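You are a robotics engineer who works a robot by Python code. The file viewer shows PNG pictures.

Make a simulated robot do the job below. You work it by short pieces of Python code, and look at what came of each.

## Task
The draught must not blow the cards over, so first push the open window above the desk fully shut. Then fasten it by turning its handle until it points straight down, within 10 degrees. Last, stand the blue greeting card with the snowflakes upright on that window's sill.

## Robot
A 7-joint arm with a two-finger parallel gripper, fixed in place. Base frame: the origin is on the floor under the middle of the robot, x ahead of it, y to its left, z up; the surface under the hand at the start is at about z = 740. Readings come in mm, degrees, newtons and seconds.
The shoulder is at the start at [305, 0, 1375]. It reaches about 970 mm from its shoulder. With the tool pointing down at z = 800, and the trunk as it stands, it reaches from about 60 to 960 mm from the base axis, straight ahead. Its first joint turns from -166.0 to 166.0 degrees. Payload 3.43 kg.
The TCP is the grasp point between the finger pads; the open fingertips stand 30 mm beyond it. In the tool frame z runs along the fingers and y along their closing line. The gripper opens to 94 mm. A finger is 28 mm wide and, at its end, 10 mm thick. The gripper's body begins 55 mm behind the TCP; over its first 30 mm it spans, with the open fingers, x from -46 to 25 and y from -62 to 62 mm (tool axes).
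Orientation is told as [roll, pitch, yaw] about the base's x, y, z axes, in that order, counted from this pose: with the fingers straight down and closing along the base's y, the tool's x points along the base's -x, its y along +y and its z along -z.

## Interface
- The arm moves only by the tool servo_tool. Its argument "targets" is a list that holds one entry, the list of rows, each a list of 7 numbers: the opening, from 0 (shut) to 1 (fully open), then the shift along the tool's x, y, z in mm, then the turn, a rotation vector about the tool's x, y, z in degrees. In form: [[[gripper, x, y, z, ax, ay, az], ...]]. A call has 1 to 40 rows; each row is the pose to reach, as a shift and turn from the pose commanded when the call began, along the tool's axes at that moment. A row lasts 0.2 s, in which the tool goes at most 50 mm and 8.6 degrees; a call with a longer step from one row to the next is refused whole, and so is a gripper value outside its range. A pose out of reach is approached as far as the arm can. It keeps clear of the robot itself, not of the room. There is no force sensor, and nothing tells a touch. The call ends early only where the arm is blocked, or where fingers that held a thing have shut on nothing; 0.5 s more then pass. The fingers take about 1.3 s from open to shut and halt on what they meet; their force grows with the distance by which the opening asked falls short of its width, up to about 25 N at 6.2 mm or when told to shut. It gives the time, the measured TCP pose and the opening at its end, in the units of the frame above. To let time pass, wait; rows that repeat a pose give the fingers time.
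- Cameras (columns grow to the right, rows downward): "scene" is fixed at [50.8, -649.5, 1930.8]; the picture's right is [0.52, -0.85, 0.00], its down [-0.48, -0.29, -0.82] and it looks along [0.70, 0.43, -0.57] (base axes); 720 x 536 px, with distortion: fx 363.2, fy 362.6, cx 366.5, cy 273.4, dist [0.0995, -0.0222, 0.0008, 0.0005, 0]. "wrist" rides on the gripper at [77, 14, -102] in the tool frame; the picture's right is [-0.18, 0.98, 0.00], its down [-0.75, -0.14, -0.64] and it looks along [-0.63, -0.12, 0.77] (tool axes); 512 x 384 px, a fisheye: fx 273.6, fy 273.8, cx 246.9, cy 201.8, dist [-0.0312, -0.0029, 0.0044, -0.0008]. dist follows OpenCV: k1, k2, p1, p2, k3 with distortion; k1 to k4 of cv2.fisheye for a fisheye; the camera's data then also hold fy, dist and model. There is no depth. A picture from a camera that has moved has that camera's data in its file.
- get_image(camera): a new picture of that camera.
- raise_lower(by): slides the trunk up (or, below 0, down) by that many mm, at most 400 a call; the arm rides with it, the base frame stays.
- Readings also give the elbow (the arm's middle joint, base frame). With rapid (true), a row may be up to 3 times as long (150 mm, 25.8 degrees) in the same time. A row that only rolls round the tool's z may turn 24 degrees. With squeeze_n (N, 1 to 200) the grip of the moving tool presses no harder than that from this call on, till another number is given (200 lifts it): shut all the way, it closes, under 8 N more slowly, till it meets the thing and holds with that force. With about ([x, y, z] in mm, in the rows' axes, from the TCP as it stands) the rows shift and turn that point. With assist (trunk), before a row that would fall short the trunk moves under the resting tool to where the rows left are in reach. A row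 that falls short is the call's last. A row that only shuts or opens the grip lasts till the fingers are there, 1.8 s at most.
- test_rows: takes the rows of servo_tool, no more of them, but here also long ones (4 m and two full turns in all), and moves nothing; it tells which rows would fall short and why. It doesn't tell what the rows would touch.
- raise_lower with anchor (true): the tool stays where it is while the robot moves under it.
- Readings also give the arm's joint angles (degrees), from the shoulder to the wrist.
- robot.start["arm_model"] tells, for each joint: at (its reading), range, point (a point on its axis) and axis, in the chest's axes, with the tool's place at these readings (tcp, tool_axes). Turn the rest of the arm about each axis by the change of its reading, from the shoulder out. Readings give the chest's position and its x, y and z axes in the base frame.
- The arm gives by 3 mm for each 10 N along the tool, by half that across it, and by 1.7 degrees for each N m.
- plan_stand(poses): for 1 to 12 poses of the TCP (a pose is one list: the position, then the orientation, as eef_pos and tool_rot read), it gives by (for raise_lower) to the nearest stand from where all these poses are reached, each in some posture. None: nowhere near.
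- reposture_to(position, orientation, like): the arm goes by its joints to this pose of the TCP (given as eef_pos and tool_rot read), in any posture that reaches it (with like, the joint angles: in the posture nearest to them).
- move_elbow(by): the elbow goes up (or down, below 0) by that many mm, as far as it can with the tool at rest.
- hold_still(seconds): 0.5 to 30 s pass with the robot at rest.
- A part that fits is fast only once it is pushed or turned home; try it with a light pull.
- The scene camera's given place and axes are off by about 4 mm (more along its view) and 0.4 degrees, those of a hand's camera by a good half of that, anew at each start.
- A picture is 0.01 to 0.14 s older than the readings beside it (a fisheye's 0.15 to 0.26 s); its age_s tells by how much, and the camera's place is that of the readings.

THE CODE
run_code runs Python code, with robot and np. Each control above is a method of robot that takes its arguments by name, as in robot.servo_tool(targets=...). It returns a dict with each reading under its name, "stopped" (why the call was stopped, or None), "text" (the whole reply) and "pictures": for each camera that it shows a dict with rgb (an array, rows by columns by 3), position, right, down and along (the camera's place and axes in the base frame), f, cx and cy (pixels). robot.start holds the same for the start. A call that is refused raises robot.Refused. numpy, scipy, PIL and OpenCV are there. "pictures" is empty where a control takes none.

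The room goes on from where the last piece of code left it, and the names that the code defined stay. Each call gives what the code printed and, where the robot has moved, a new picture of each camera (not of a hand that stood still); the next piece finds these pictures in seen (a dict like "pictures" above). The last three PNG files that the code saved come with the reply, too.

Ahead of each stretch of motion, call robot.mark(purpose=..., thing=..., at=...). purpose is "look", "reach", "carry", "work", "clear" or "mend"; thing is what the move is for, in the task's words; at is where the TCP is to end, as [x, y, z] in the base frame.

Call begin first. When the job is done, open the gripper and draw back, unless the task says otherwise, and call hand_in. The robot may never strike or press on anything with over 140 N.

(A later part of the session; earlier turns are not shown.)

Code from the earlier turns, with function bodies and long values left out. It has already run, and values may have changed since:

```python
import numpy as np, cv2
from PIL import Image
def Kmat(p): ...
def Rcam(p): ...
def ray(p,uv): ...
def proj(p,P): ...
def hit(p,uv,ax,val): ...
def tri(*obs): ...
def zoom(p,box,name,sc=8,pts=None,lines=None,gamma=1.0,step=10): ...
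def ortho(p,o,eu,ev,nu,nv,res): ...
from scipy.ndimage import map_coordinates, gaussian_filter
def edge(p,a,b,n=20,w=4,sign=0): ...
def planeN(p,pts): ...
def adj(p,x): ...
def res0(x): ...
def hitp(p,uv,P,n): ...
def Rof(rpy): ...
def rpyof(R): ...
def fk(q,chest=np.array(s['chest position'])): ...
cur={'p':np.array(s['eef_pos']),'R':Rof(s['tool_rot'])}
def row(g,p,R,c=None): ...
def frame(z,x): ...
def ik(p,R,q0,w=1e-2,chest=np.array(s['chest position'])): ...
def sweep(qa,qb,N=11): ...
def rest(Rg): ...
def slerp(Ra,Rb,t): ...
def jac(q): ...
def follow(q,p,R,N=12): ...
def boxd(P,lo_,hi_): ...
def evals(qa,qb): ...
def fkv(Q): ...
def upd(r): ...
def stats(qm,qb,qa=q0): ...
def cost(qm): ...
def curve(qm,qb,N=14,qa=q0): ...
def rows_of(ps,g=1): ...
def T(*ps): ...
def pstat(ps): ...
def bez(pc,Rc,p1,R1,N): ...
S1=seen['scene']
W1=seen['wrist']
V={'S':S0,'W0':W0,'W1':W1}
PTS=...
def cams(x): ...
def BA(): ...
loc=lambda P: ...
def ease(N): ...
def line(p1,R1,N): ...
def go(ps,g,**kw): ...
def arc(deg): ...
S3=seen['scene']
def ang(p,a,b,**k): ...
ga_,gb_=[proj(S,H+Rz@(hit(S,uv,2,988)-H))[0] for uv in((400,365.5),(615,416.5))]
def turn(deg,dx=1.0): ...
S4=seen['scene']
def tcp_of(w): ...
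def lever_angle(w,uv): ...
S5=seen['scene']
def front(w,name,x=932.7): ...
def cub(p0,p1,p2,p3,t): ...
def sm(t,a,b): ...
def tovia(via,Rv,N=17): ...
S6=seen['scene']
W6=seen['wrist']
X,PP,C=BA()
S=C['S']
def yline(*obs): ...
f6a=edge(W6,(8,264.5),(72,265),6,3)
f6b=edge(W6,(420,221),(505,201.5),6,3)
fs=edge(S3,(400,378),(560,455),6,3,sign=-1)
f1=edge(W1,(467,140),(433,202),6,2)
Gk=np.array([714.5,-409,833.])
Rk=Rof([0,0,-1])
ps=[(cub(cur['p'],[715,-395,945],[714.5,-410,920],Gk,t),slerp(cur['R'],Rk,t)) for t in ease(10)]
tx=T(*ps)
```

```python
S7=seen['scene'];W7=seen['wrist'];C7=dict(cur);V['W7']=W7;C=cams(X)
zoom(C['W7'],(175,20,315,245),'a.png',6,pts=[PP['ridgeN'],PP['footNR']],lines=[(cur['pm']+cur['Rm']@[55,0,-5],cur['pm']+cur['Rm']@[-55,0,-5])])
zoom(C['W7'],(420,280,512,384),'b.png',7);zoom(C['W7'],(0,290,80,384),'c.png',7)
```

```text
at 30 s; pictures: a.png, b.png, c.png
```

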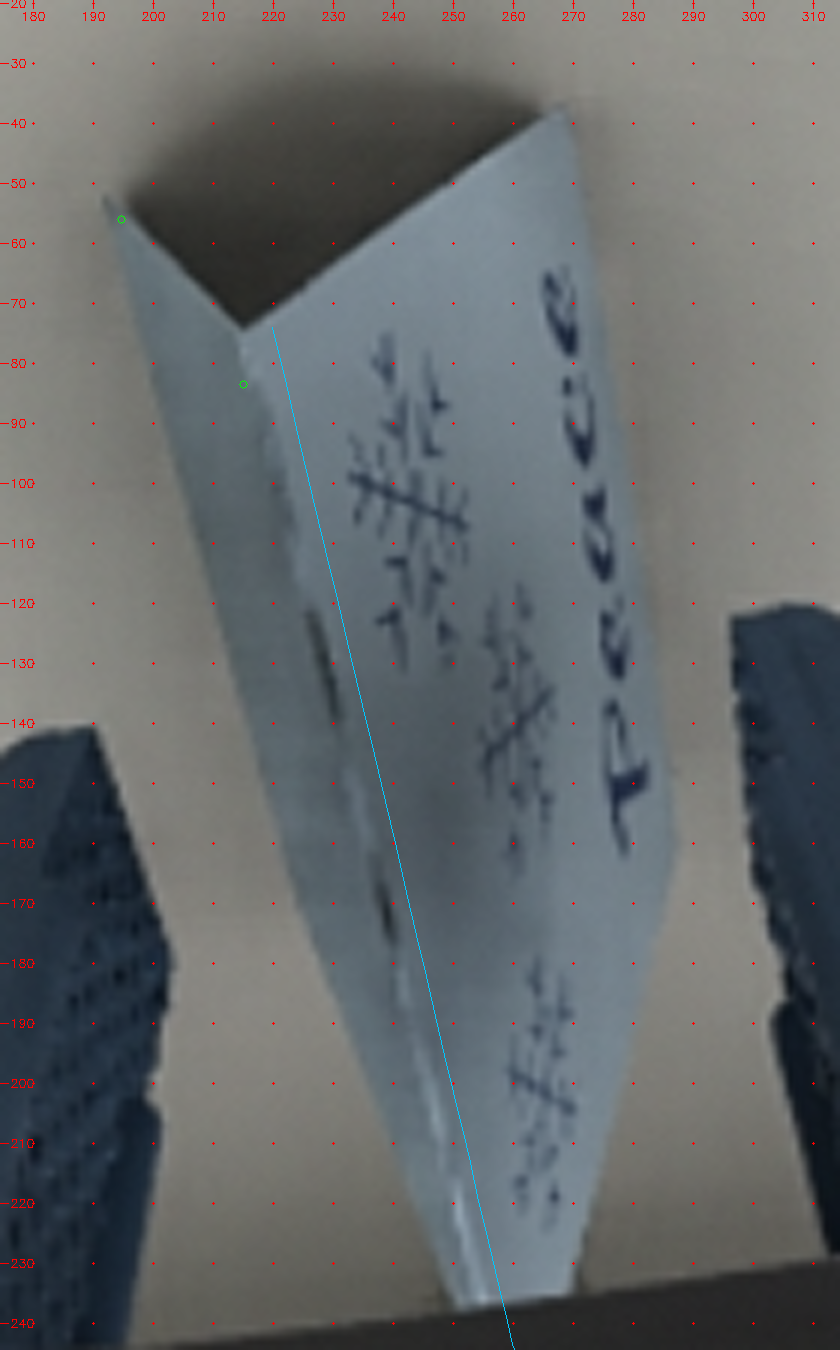

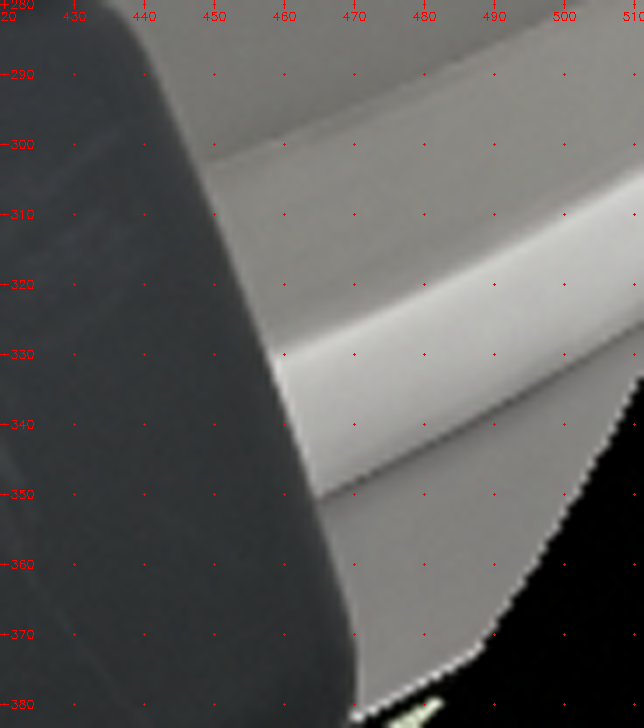

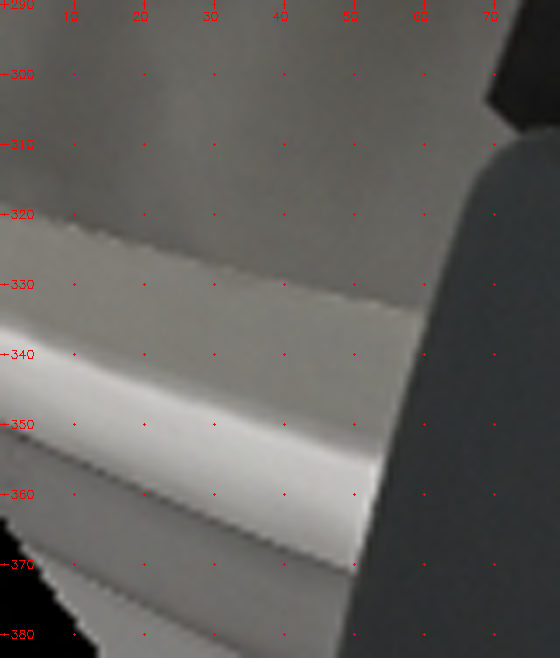

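```python
PTS['ridgeN']['W7']=(215,74.5);PTS['footNL']['W7']=(268.8,36.3);PTS['footNR']['W7']=(191.8,51.8);PTS['footFL']['W7']=(287.7,159)
X,PP,C=BA();S=C['S']
print('sill front',yline((C['W6'],f6a[3]),(C['W6'],f6b[3]),(S,fs[1]),(C['W1'],f1[3]),(C['W0'],(342,200)),(C['W7'],(480,321.2)),(C['W7'],(30,348.5))))
print('sill back',yline((C['W6'],(40,306)),(C['W6'],(470,266)),(S,(664,459.5)),(C['W2'],(480,102)),(C['W1'],(447,60)),(C['W7'],(480,343)),(C['W7'],(30,363.5))))
print('ridge in tool',cur['Rm'].T@(PP['ridgeN']-cur['pm']),cur['Rm'].T@(hit(C['W7'],(253,236),2,PP['ridgeN'][2])-cur['pm']))
print('tips mid',[cur['Rm'].T@(hit(C['W7'],uv,2,cur['pm'][2]-30)-cur['pm']) for uv in((190.3,140.5),(296,122))],tcp_of(W7)[0])
```

```text
[2.51 1.   3.32 0.04 0.59 0.04 0.39 3.5  0.28 0.   0.08 0.22 1.98] [-0.1 -0.2]
corner [ 767.  -229.8  922.4] sd [4.2 3.4 6.6] [[0.1, -0.1], [0.3, 0.3], [0.3, 0.0]]
seam [ 789.7 -285.4  913.8] sd [5.2 3.1 7.6] [[0.2, -0.2], [0.1, -0.1], [0.1, 0.1]]
glass [ 811.  -285.   991.8] sd [5.4 3.1 6.4] [[-0.2, -0.1], [-0.0, 0.2], [0.1, -0.0]]
frOut [1060.5 -220.2  947.1] sd [8.5 4.5 7.4] [[-0.2, 0.1], [-0.3, 0.4], [0.2, -0.5]]
frIn [ 987.  -221.1  947.7] sd [5.5 3.6 5.7] [[-0.0, 0.1], [-0.1, 0.2], [0.1, -0.2]]
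leverEnd [ 758.9 -388.7 1328.2] sd [2.5 2.  1.3] [[-1.1, 0.8], [-0.3, 0.4], [0.1, -0.2]]
roseTR [ 764.  -279.5 1361.8] sd [1.7 2.  1.3] [[0.3, 0.3], [-0.1, 0.6], [0.0, -0.2]]
roseTL [ 754.5 -256.1 1363. ] sd [2.3 2.2 1.3] [[0.8, -0.2], [0.1, 0.2]]
ridgeN [ 659.8 -408.4  838.6] sd [1.3 1.3 2.3] [[0.1, -0.0], [0.2, 0.9], [0.3, -2.7], [-0.1, 0.2]]
ridgeF [ 764.6 -409.4  839.9] sd [ 8.3  2.3 12. ] [[-0.0, 0.0], [0.0, 0.0]]
striker [1007.2 -222.2 1309.2] sd [10.9  7.   1.7] [[-0.7, 0.1], [0.4, -0.1]]
footNL [ 659.5 -380.   738.4] sd [1.5 1.4 3.6] [[0.5, -1.7], [-0.3, -1.7], [0.1, 0.6]]
footFL [ 766.5 -381.2  735. ] sd [2.5 1.3 3.8] [[-0.1, 0.8], [0.4, -2.6], [-0.2, 0.3]]
footNR [ 658.6 -435.1  741.5] sd [1.5 1.4 3.4] [[-0.2, -0.0], [-0.3, -1.2], [-1.5, -1.1], [0.4, 0.6]]
sill front (array([851.6, 891.1]), array([ 0.4,  1.2, -0.8,  2.1, -2.7,  0.3, -0.5]))
sill back (array([996.6, 889.8]), array([-2.6, -1.5, -0.2,  1.7,  0.5,  1.8,  0.6]))
ridge in tool [53.97113617 -2.07942224 -4.12075594] [-32.21130219  -3.11915415  -4.27298773]
tips mid [array([ 13.39536561, -29.66902851,  29.97168849]), array([13.39695177, 29.10533793, 30.07427199])] [ 713.31333164 -407.26229098  835.0380004 ]
at 30 s; pictures: none, as the robot has not moved
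```

```python
Gk=cur['p']+[0,-2.4,0];Rk=Rof([0,0,-1.4])
r=go([(Gk,Rk),(Gk,Rk)],[.45,.12],squeeze_n=6)
```

```text
None [714.0, -409.6, 834.4] [0.0, 0.0, -1.6] w 20.0 q [75.2, 34.9, -52.8, 70.6, -152.8, 92.9, 155.3] elb [398.1, -233.5, 1058.6] t 33.4
err [-0.5  1.8  1.4] [ 0.   0.  -0.2]
at 33 s; pictures: scene, wrist
```

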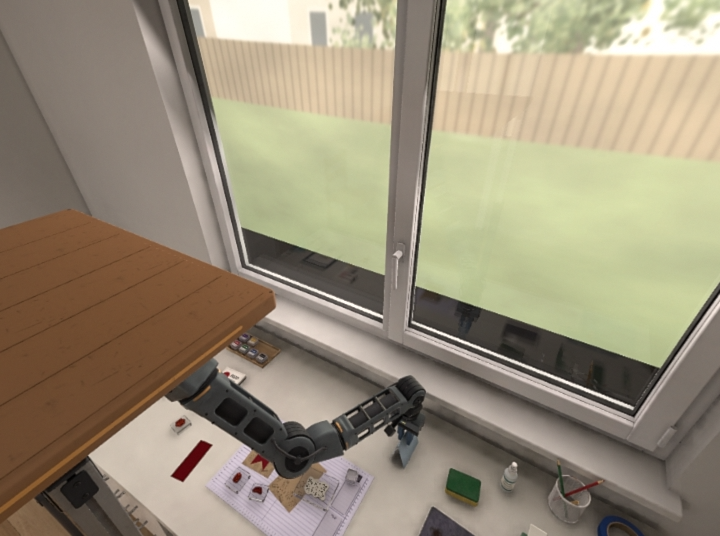

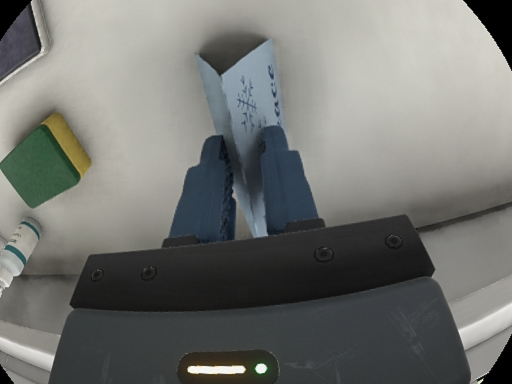

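```python
W8=seen['wrist'];C8=dict(cur)
Pab=np.array([911.,-385,1003]);Rp=Rof([0,0,90]);P0=cur['p'].copy();Rk=cur['R'].copy()
path=lambda t:(cub(P0,P0+[0,0,190],[835,-392,1062],Pab,t),slerp(Rk,Rp,sm(t,.08,.92)))
tt=np.linspace(0,1,200);L=np.r_[0,np.cumsum(np.linalg.norm(np.diff([path(t)[0] for t in tt],axis=0),axis=1))]
u=np.linspace(0,1,21)[1:];ps=[path(np.interp(v*L[-1],L,tt)) for v in .3*u+.7*(3*u*u-2*u**3)]
cc=np.array([[x,y,96] for x in(-55,55) for y in(-28,28)],float)
print(pstat(ps),'card-sill',[round(boxd(p+cc@R.T,(850,-1100,850),(1000,700,891))) for p,R in ps])
tx=T(*ps,([911,-385,980],Rp),([908,-385,1040],Rp),([860,-385,1065],Rp),([770,-385,1060],Rp));print(tx);assert 'every' in tx
robot.mark(purpose='carry',thing='blue greeting card with the snowflakes',at=[911,-385,984])
r=go(ps,.12)
```

```text
{'L': 336, 'An': 91, 'dmax': np.float64(22.6), 'amax': np.float64(10.2), 'board': 495} card-sill [133, 125, 115, 103, 91, 77, 64, 53, 41, 28, 23, 31, 38, 41, 40, 37, 31, 25, 20, 16]
every row is in reach
Traceback (most recent call last):
  File "code42", line 11, in <module>
    r=go(ps,.12)
  File "code23", line 6, in go
    r=robot.servo_tool(targets=[rows_of(ps,g)],**kw);upd(r);cur['pm']=cur['p'].copy();cur['Rm']=cur['R'].copy()
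Refused: row 11 steps farther than a row can; nothing moved
at 33 s; pictures: scene, wrist
```

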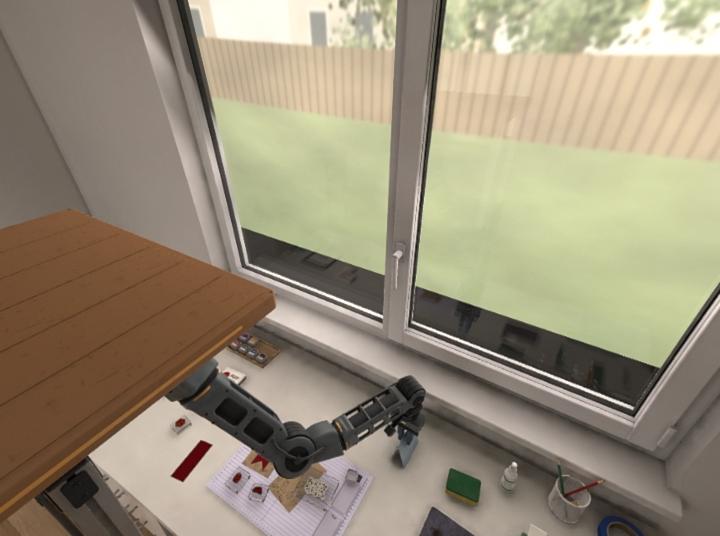

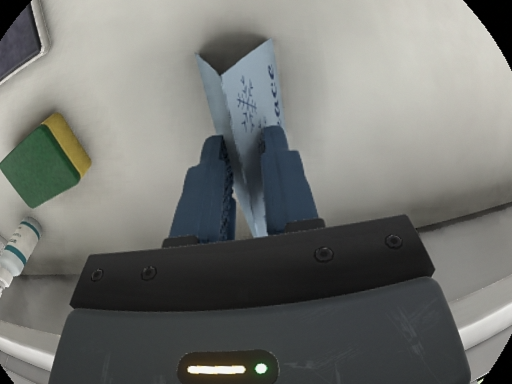

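```python
ps=[(p,slerp(Rk,Rp,sm(v,.1,.92))) for (p,R),v in zip(ps,u)]
cl=[round(boxd(p+cc@R.T,(850,-1100,850),(1000,700,891))) for p,R in ps];print(pstat(ps),cl);assert min(cl)>=15 and pstat(ps)['amax']<8
tx=T(*ps,([911,-385,980],Rp),([908,-385,1040],Rp),([860,-385,1065],Rp),([770,-385,1060],Rp));print(tx);assert 'every' in tx
robot.mark(purpose='carry',thing='blue greeting card with the snowflakes',at=[911,-385,984])
r=go(ps,.12)
```

```text
{'L': 336, 'An': 91, 'dmax': np.float64(22.6), 'amax': np.float64(6.7), 'board': 508} [133, 125, 115, 102, 88, 73, 61, 52, 42, 30, 25, 31, 38, 41, 40, 37, 31, 25, 20, 16]
every row is in reach
None [910.9, -382.7, 1006.2] [0.1, -0.2, 90.0] w 20.0 q [52.1, 68.8, -68.8, 43.9, -119.5, 88.6, 78.3] elb [566.5, -275.6, 1244.8] t 37.9
err [-0.1  2.3  3.2] [0.2 0.1 0. ]
at 38 s; pictures: scene, wrist
```

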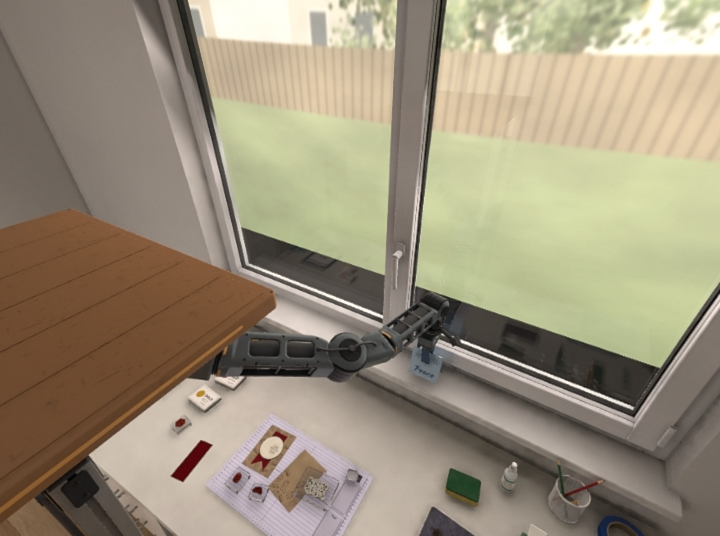

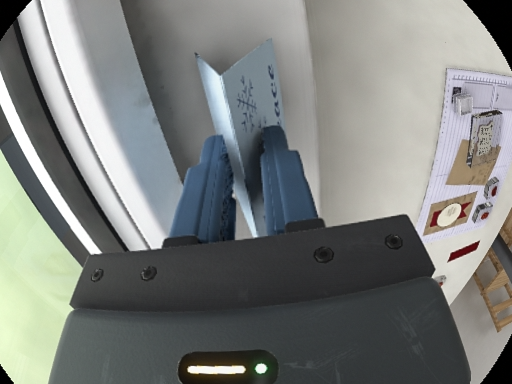

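```python
S9=seen['scene'];W9=seen['wrist'];C9=dict(cur);V['W9']=W9;C=cams(X)
zoom(C['W9'],(110,0,350,240),'a.png',5,lines=[((852,-470,891),(852,-300,891)),((980,-470,917),(980,-300,917))])
ee=edge(W9,(305,8),(317,110),8,4);print(ee.round(1))
print('sill front',yline((C['W6'],f6a[3]),(C['W6'],f6b[3]),(S,fs[1]),(C['W1'],f1[3]),(C['W7'],(480,321.2)),(C['W7'],(30,348.5)),(C['W9'],ee[1]),(C['W9'],ee[3])))
print('raw cams',yline((W7,(480,321.2)),(W7,(30,348.5)),(W9,ee[1]),(W9,ee[3])))
zoom(C['W9'],(410,55,512,275),'b.png',6)
a2=ortho(C['W9'],(1000,300,740),(0,-1,0),(-1,0,0),1300,900,1);b2=ortho(C['W0'],(1000,300,740),(0,-1,0),(-1,0,0),1300,900,1)
Image.fromarray(np.vstack([a2[380:780,50:750],b2[380:780,50:750]])).save('c.png')
```

```text
[[305.2   8. ]
 [307.2  22.1]
 [308.4  36.6]
 [309.9  51.2]
 [311.8  66. ]
 [312.4  80.9]
 [316.4  95.3]
 [314.9 110.2]]
sill front (array([852.3, 891.2]), array([-0.1,  0.7, -1.4,  1.5,  0.1, -0.7, -0.8,  0.4]))
raw cams (array([852.6, 888.3]), array([-0.5,  0.5, -0.6,  0.6]))
at 38 s; pictures: a.png, b.png, c.png
```

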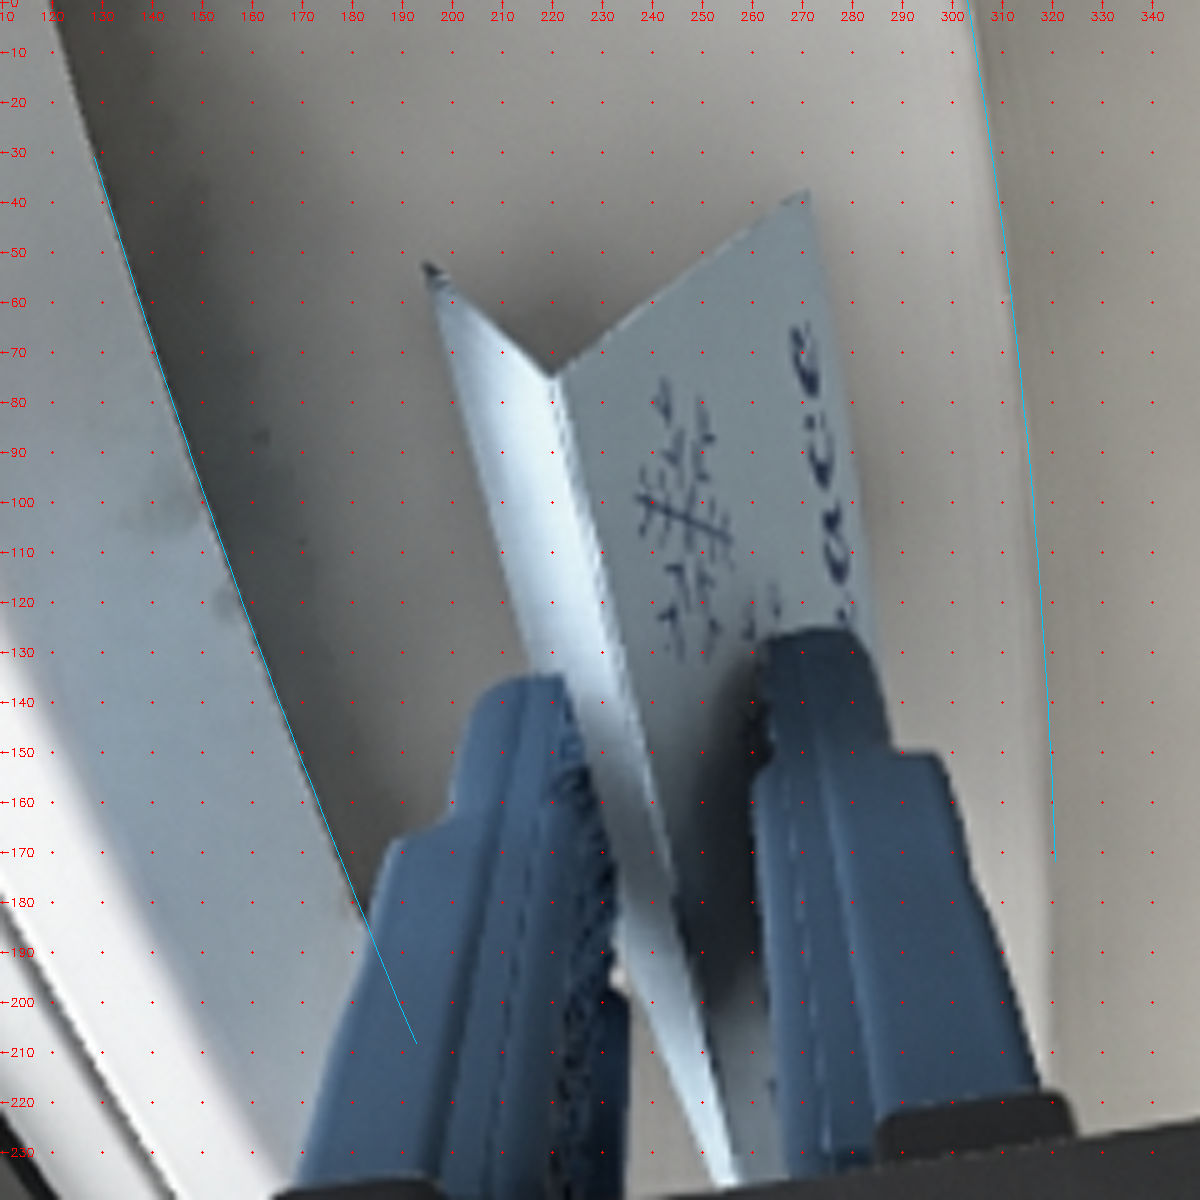

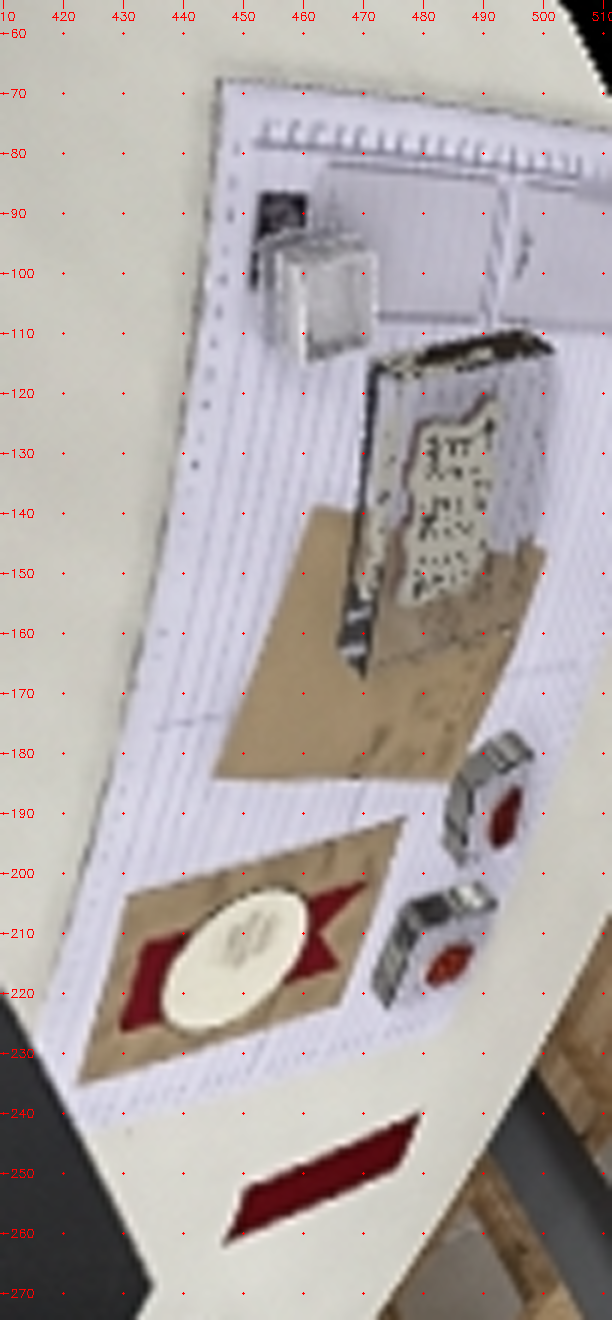

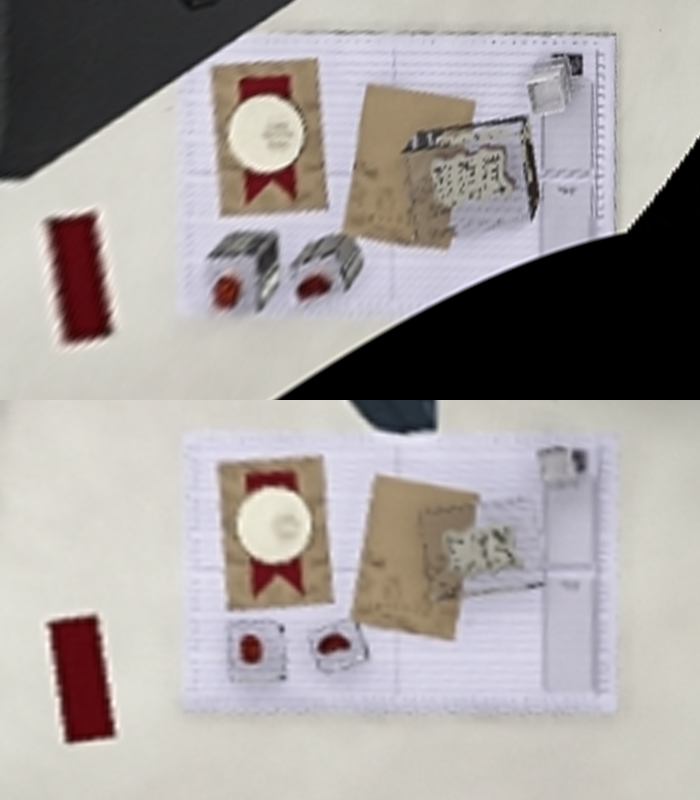

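```python
robot.mark(purpose='carry',thing='blue greeting card with the snowflakes',at=[912,-385,982])
ps=[(np.array([911+.25*min(i+1,4),-385,z]),Rp) for i,z in enumerate((999,993,988,984.5,982.2))]
r=go(ps,.12)
w=robot.get_image(camera='wrist')['pictures']['wrist']
zoom(adj(w,X[6:12]),(110,0,350,240),'a.png',5,lines=[((852,-470,891),(852,-300,891)),((980,-470,917),(980,-300,917))])
```

```text
None [911.6, -384.8, 985.7] [0.1, -0.1, 90.0] w 20.0 q [50.9, 67.9, -69.1, 40.9, -119.7, 86.1, 77.0] elb [571.2, -270.7, 1238.4] t 39.2
err [-0.4  0.2  3.5] [0.1 0.1 0. ]
at 39 s; pictures: scene, wrist, a.png
```

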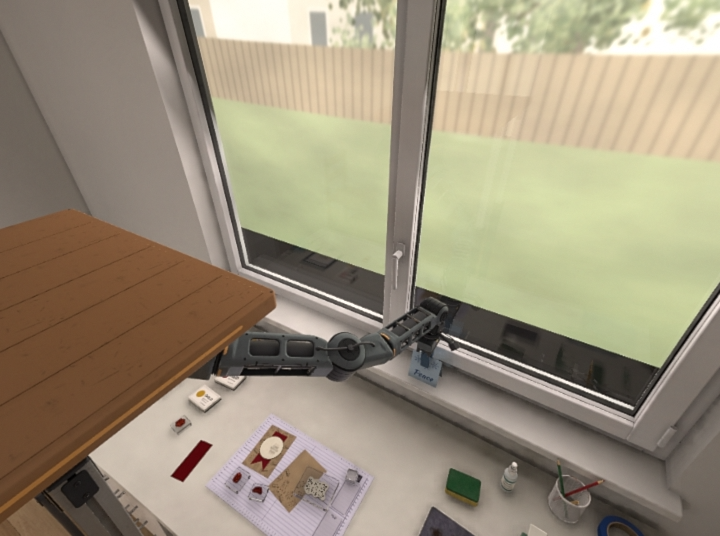

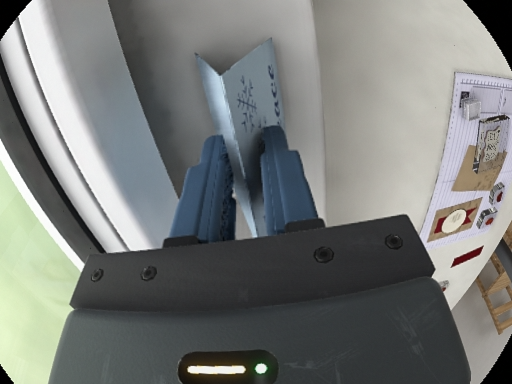

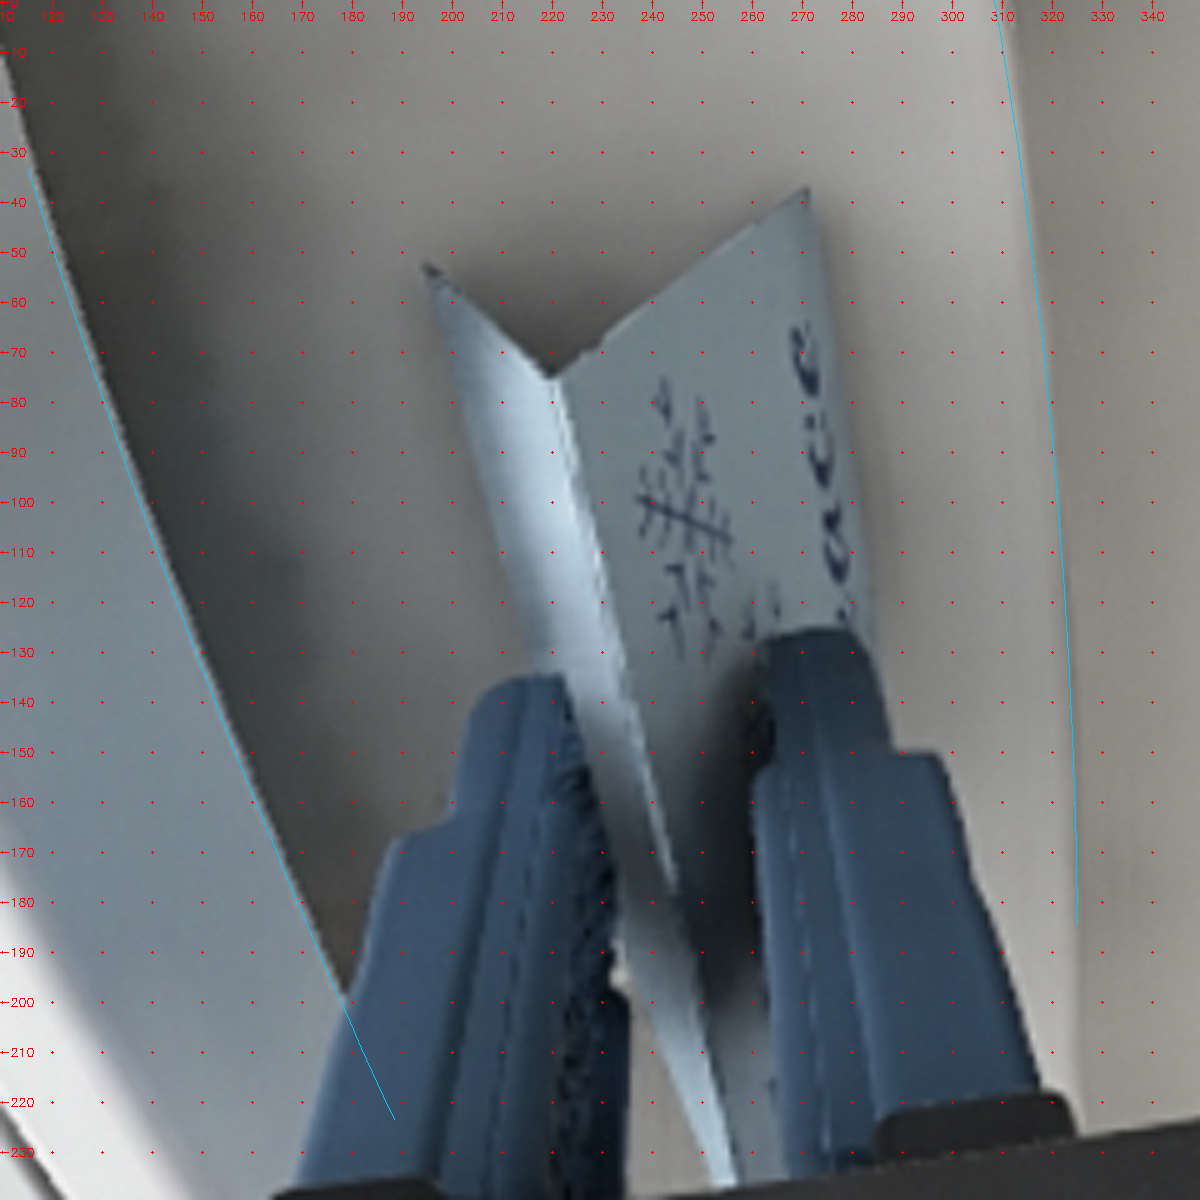

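```python
W10=w
r=go(line(cur['p']+[0,0,-3],Rp,2),.12)
w=robot.get_image(camera='wrist')['pictures']['wrist']
def shift(a_,b_,box):
    x0,y0,x1,y1=box;f=lambda p:cv2.GaussianBlur(p['rgb'].astype(np.float32).mean(2),(0,0),.7)-cv2.GaussianBlur(p['rgb'].astype(np.float32).mean(2),(0,0),3)
    M=np.array([[1,0,x0],[0,1,y0]],np.float32);c_,M=cv2.findTransformECC(f(a_)[y0:y1,x0:x1],f(b_),M,cv2.MOTION_TRANSLATION,(3,100,1e-6),None,1);return (M[:,2]-[x0,y0]).round(2)
for a_,b_ in((W8,W9),(W9,W10),(W10,w)):print(shift(a_,b_,(235,78,258,120)),shift(a_,b_,(264,62,277,108)))
```

```text
None [911.8, -384.9, 985.6] [0.1, -0.2, 90.0] w 20.0 q [50.7, 68.0, -69.1, 40.6, -119.6, 86.0, 76.8] elb [575.9, -270.4, 1236.5] t 39.8
err [-0.2  0.1  6.4] [0.2 0.1 0. ]
[0.   0.08] [0.05 0.02]
[0.03 0.08] [-0.01 -0.05]
[ 0. -0.] [ 0.03 -0.02]
at 40 s; pictures: scene, wrist
```

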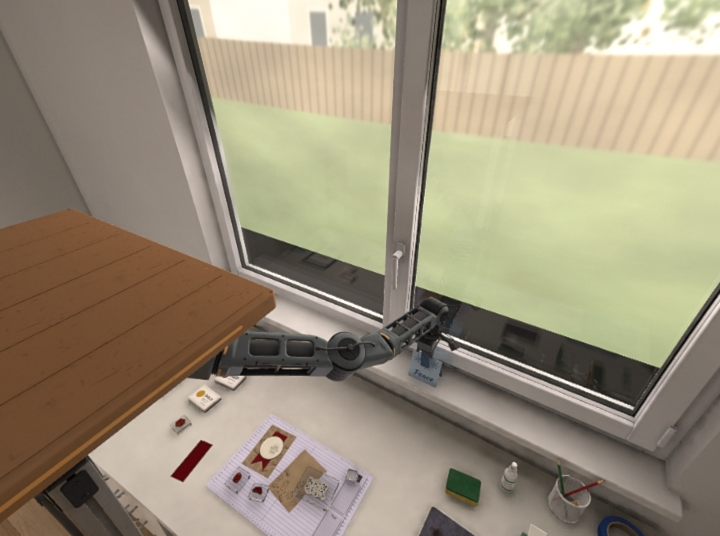

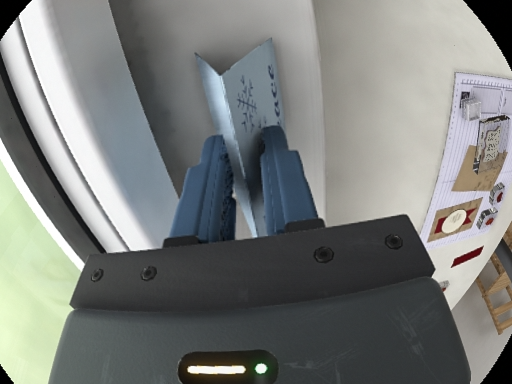

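```python
Pr=cur['p']+[0,0,4];Pe=np.array([770.,-385,1065])
ps=[(cub(Pr,Pr+[0,0,95],[900,-385,1075],Pe,t),Rp) for t in ease(11)]
print([p.round() for p,R in ps]);tx=T((Pr,Rp),*ps);print(tx);assert 'every' in tx
robot.mark(purpose='clear',thing='blue greeting card with the snowflakes',at=Pe.tolist())
r=go([(Pr,Rp),(Pr,Rp)],[.35,.65],squeeze_n=200)
assert r['stopped'] is None and r['grip_width']>55
r=go(ps,[.65]*4+list(np.linspace(.7,1,7)))
```

```text
[array([ 912., -385.,  999.]), array([ 911., -385., 1016.]), array([ 909., -385., 1034.]), array([ 904., -385., 1049.]), array([ 896., -385., 1060.]), array([ 883., -385., 1066.]), array([ 864., -385., 1069.]), array([ 842., -385., 1070.]), array([ 816., -385., 1068.]), array([ 791., -385., 1067.]), array([ 770., -385., 1065.])]
every row is in reach
None [911.3, -383.9, 984.8] [0.0, 0.2, 90.0] w 61.5 q [51.0, 67.9, -69.3, 41.2, -119.9, 85.9, 77.2] elb [569.3, -270.7, 1234.7] t 41.4
err [-0.7  1.1  1.6] [-0.2  0.   0. ]
None [769.7, -383.9, 1067.9] [-0.1, 0.1, 89.9] w 93.9 q [79.0, 66.3, -76.0, 86.2, -115.3, 101.0, 91.8] elb [413.7, -356.9, 1218.2] t 44.2
err [-0.3  1.1  2.9] [-0.1 -0.1 -0.1]
at 44 s; pictures: scene, wrist
```

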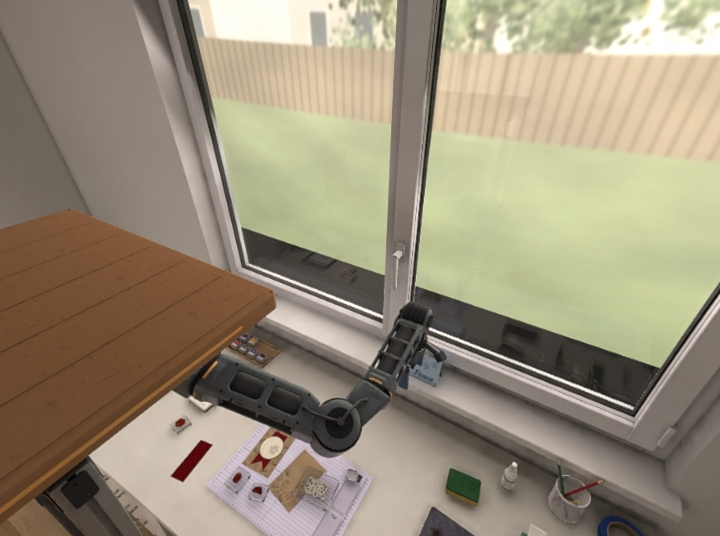

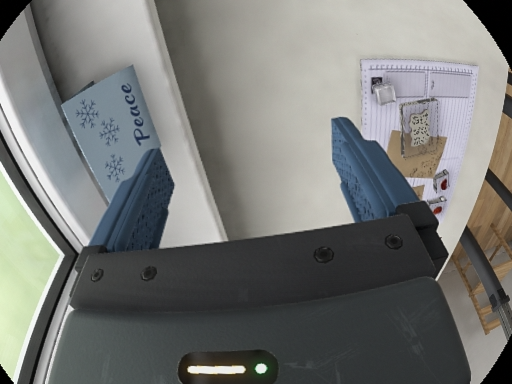

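```python
SE=seen['scene'];WE=adj(seen['wrist'],X[6:12])
for w_ in(S3,S6,SE):print('sash',ang(w_,(470,351),gb_,w=2,sign=1),edge(w_,(446,10),(422,210),30,w=3).mean(0).round(2))
im=front(SE,'').astype(float).mean(2);zs=np.arange(260,780,10);us=[290+gaussian_filter(im[z-5:z+5,290:380].mean(0),3).argmax() for z in zs];print('handle off vertical',np.degrees(np.arctan(np.polyfit(zs,us,1)[0])).round(1))
print('front foot',hit(WE,(133,65),2,891).round(),'ridge end',hit(WE,(61,104),2,989).round())
d=np.abs(cv2.GaussianBlur(SE['rgb'],(0,0),1).astype(int)-cv2.GaussianBlur(S1['rgb'],(0,0),1)).clip(0,85)*3
Image.fromarray(d.astype(np.uint8)).resize((1080,804)).save('a.png');zoom(SE,(350,220,500,410),'b.png',6)
```

```text
sash (np.float64(-0.206), np.float64(0.12)) [432.74 117.62]
sash (np.float64(-0.104), np.float64(0.12)) [432.56 117.6 ]
sash (np.float64(-0.115), np.float64(0.11)) [432.56 117.6 ]
handle off vertical 0.7
front foot [ 884. -437.  891.] ridge end [ 914. -438.  989.]
at 44 s; pictures: a.png, b.png
```

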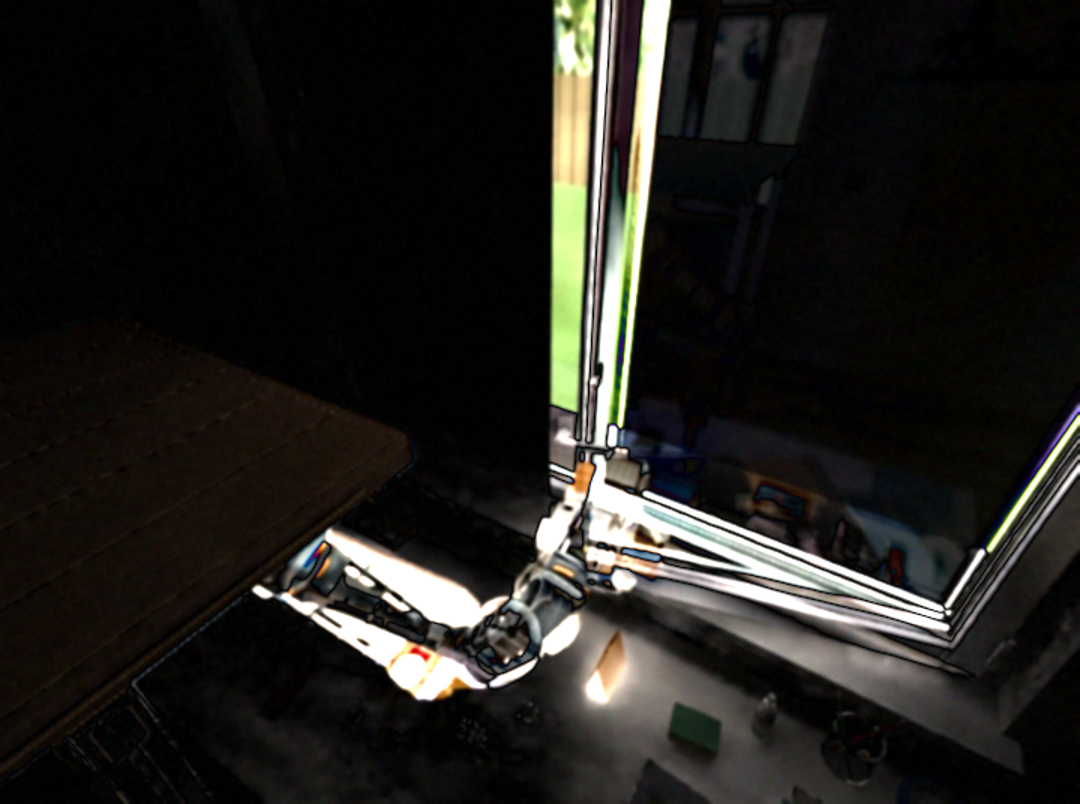

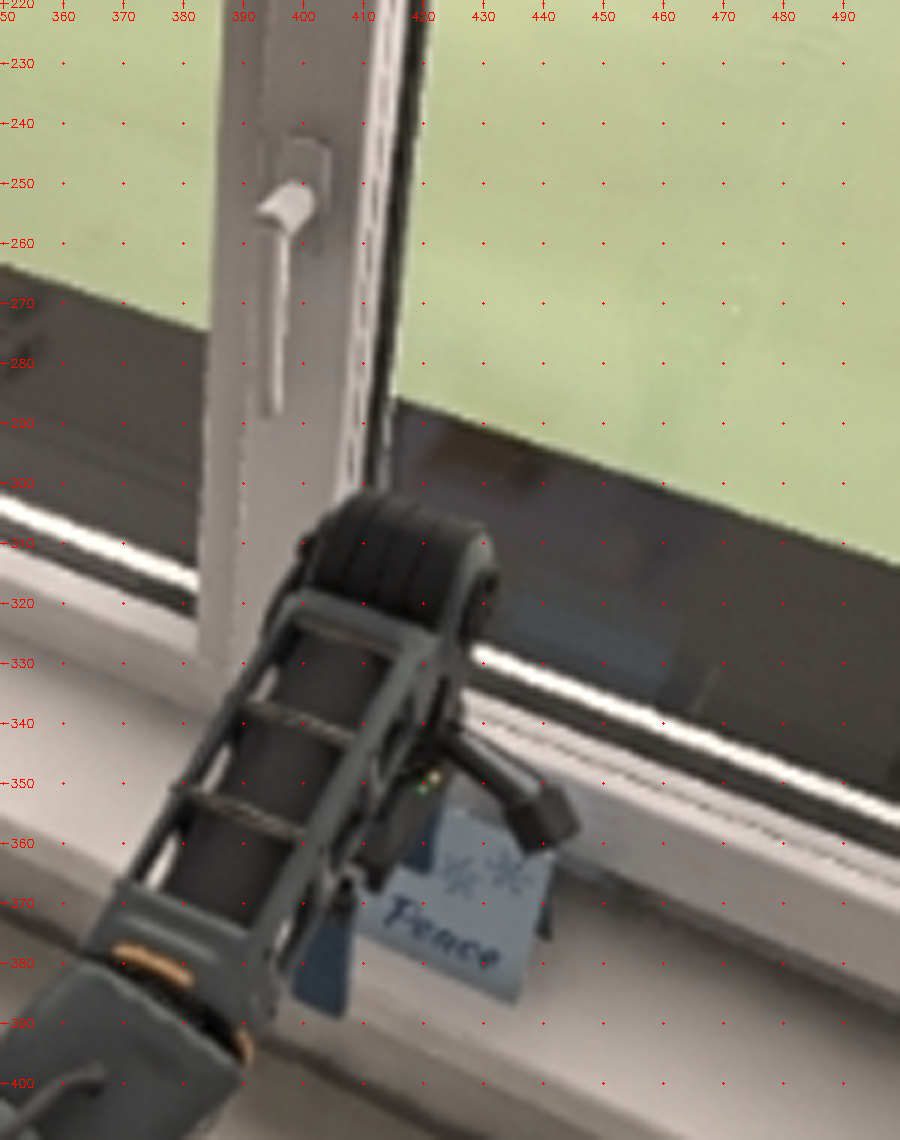

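Request:
hand_in()

```text
Handed in.
```

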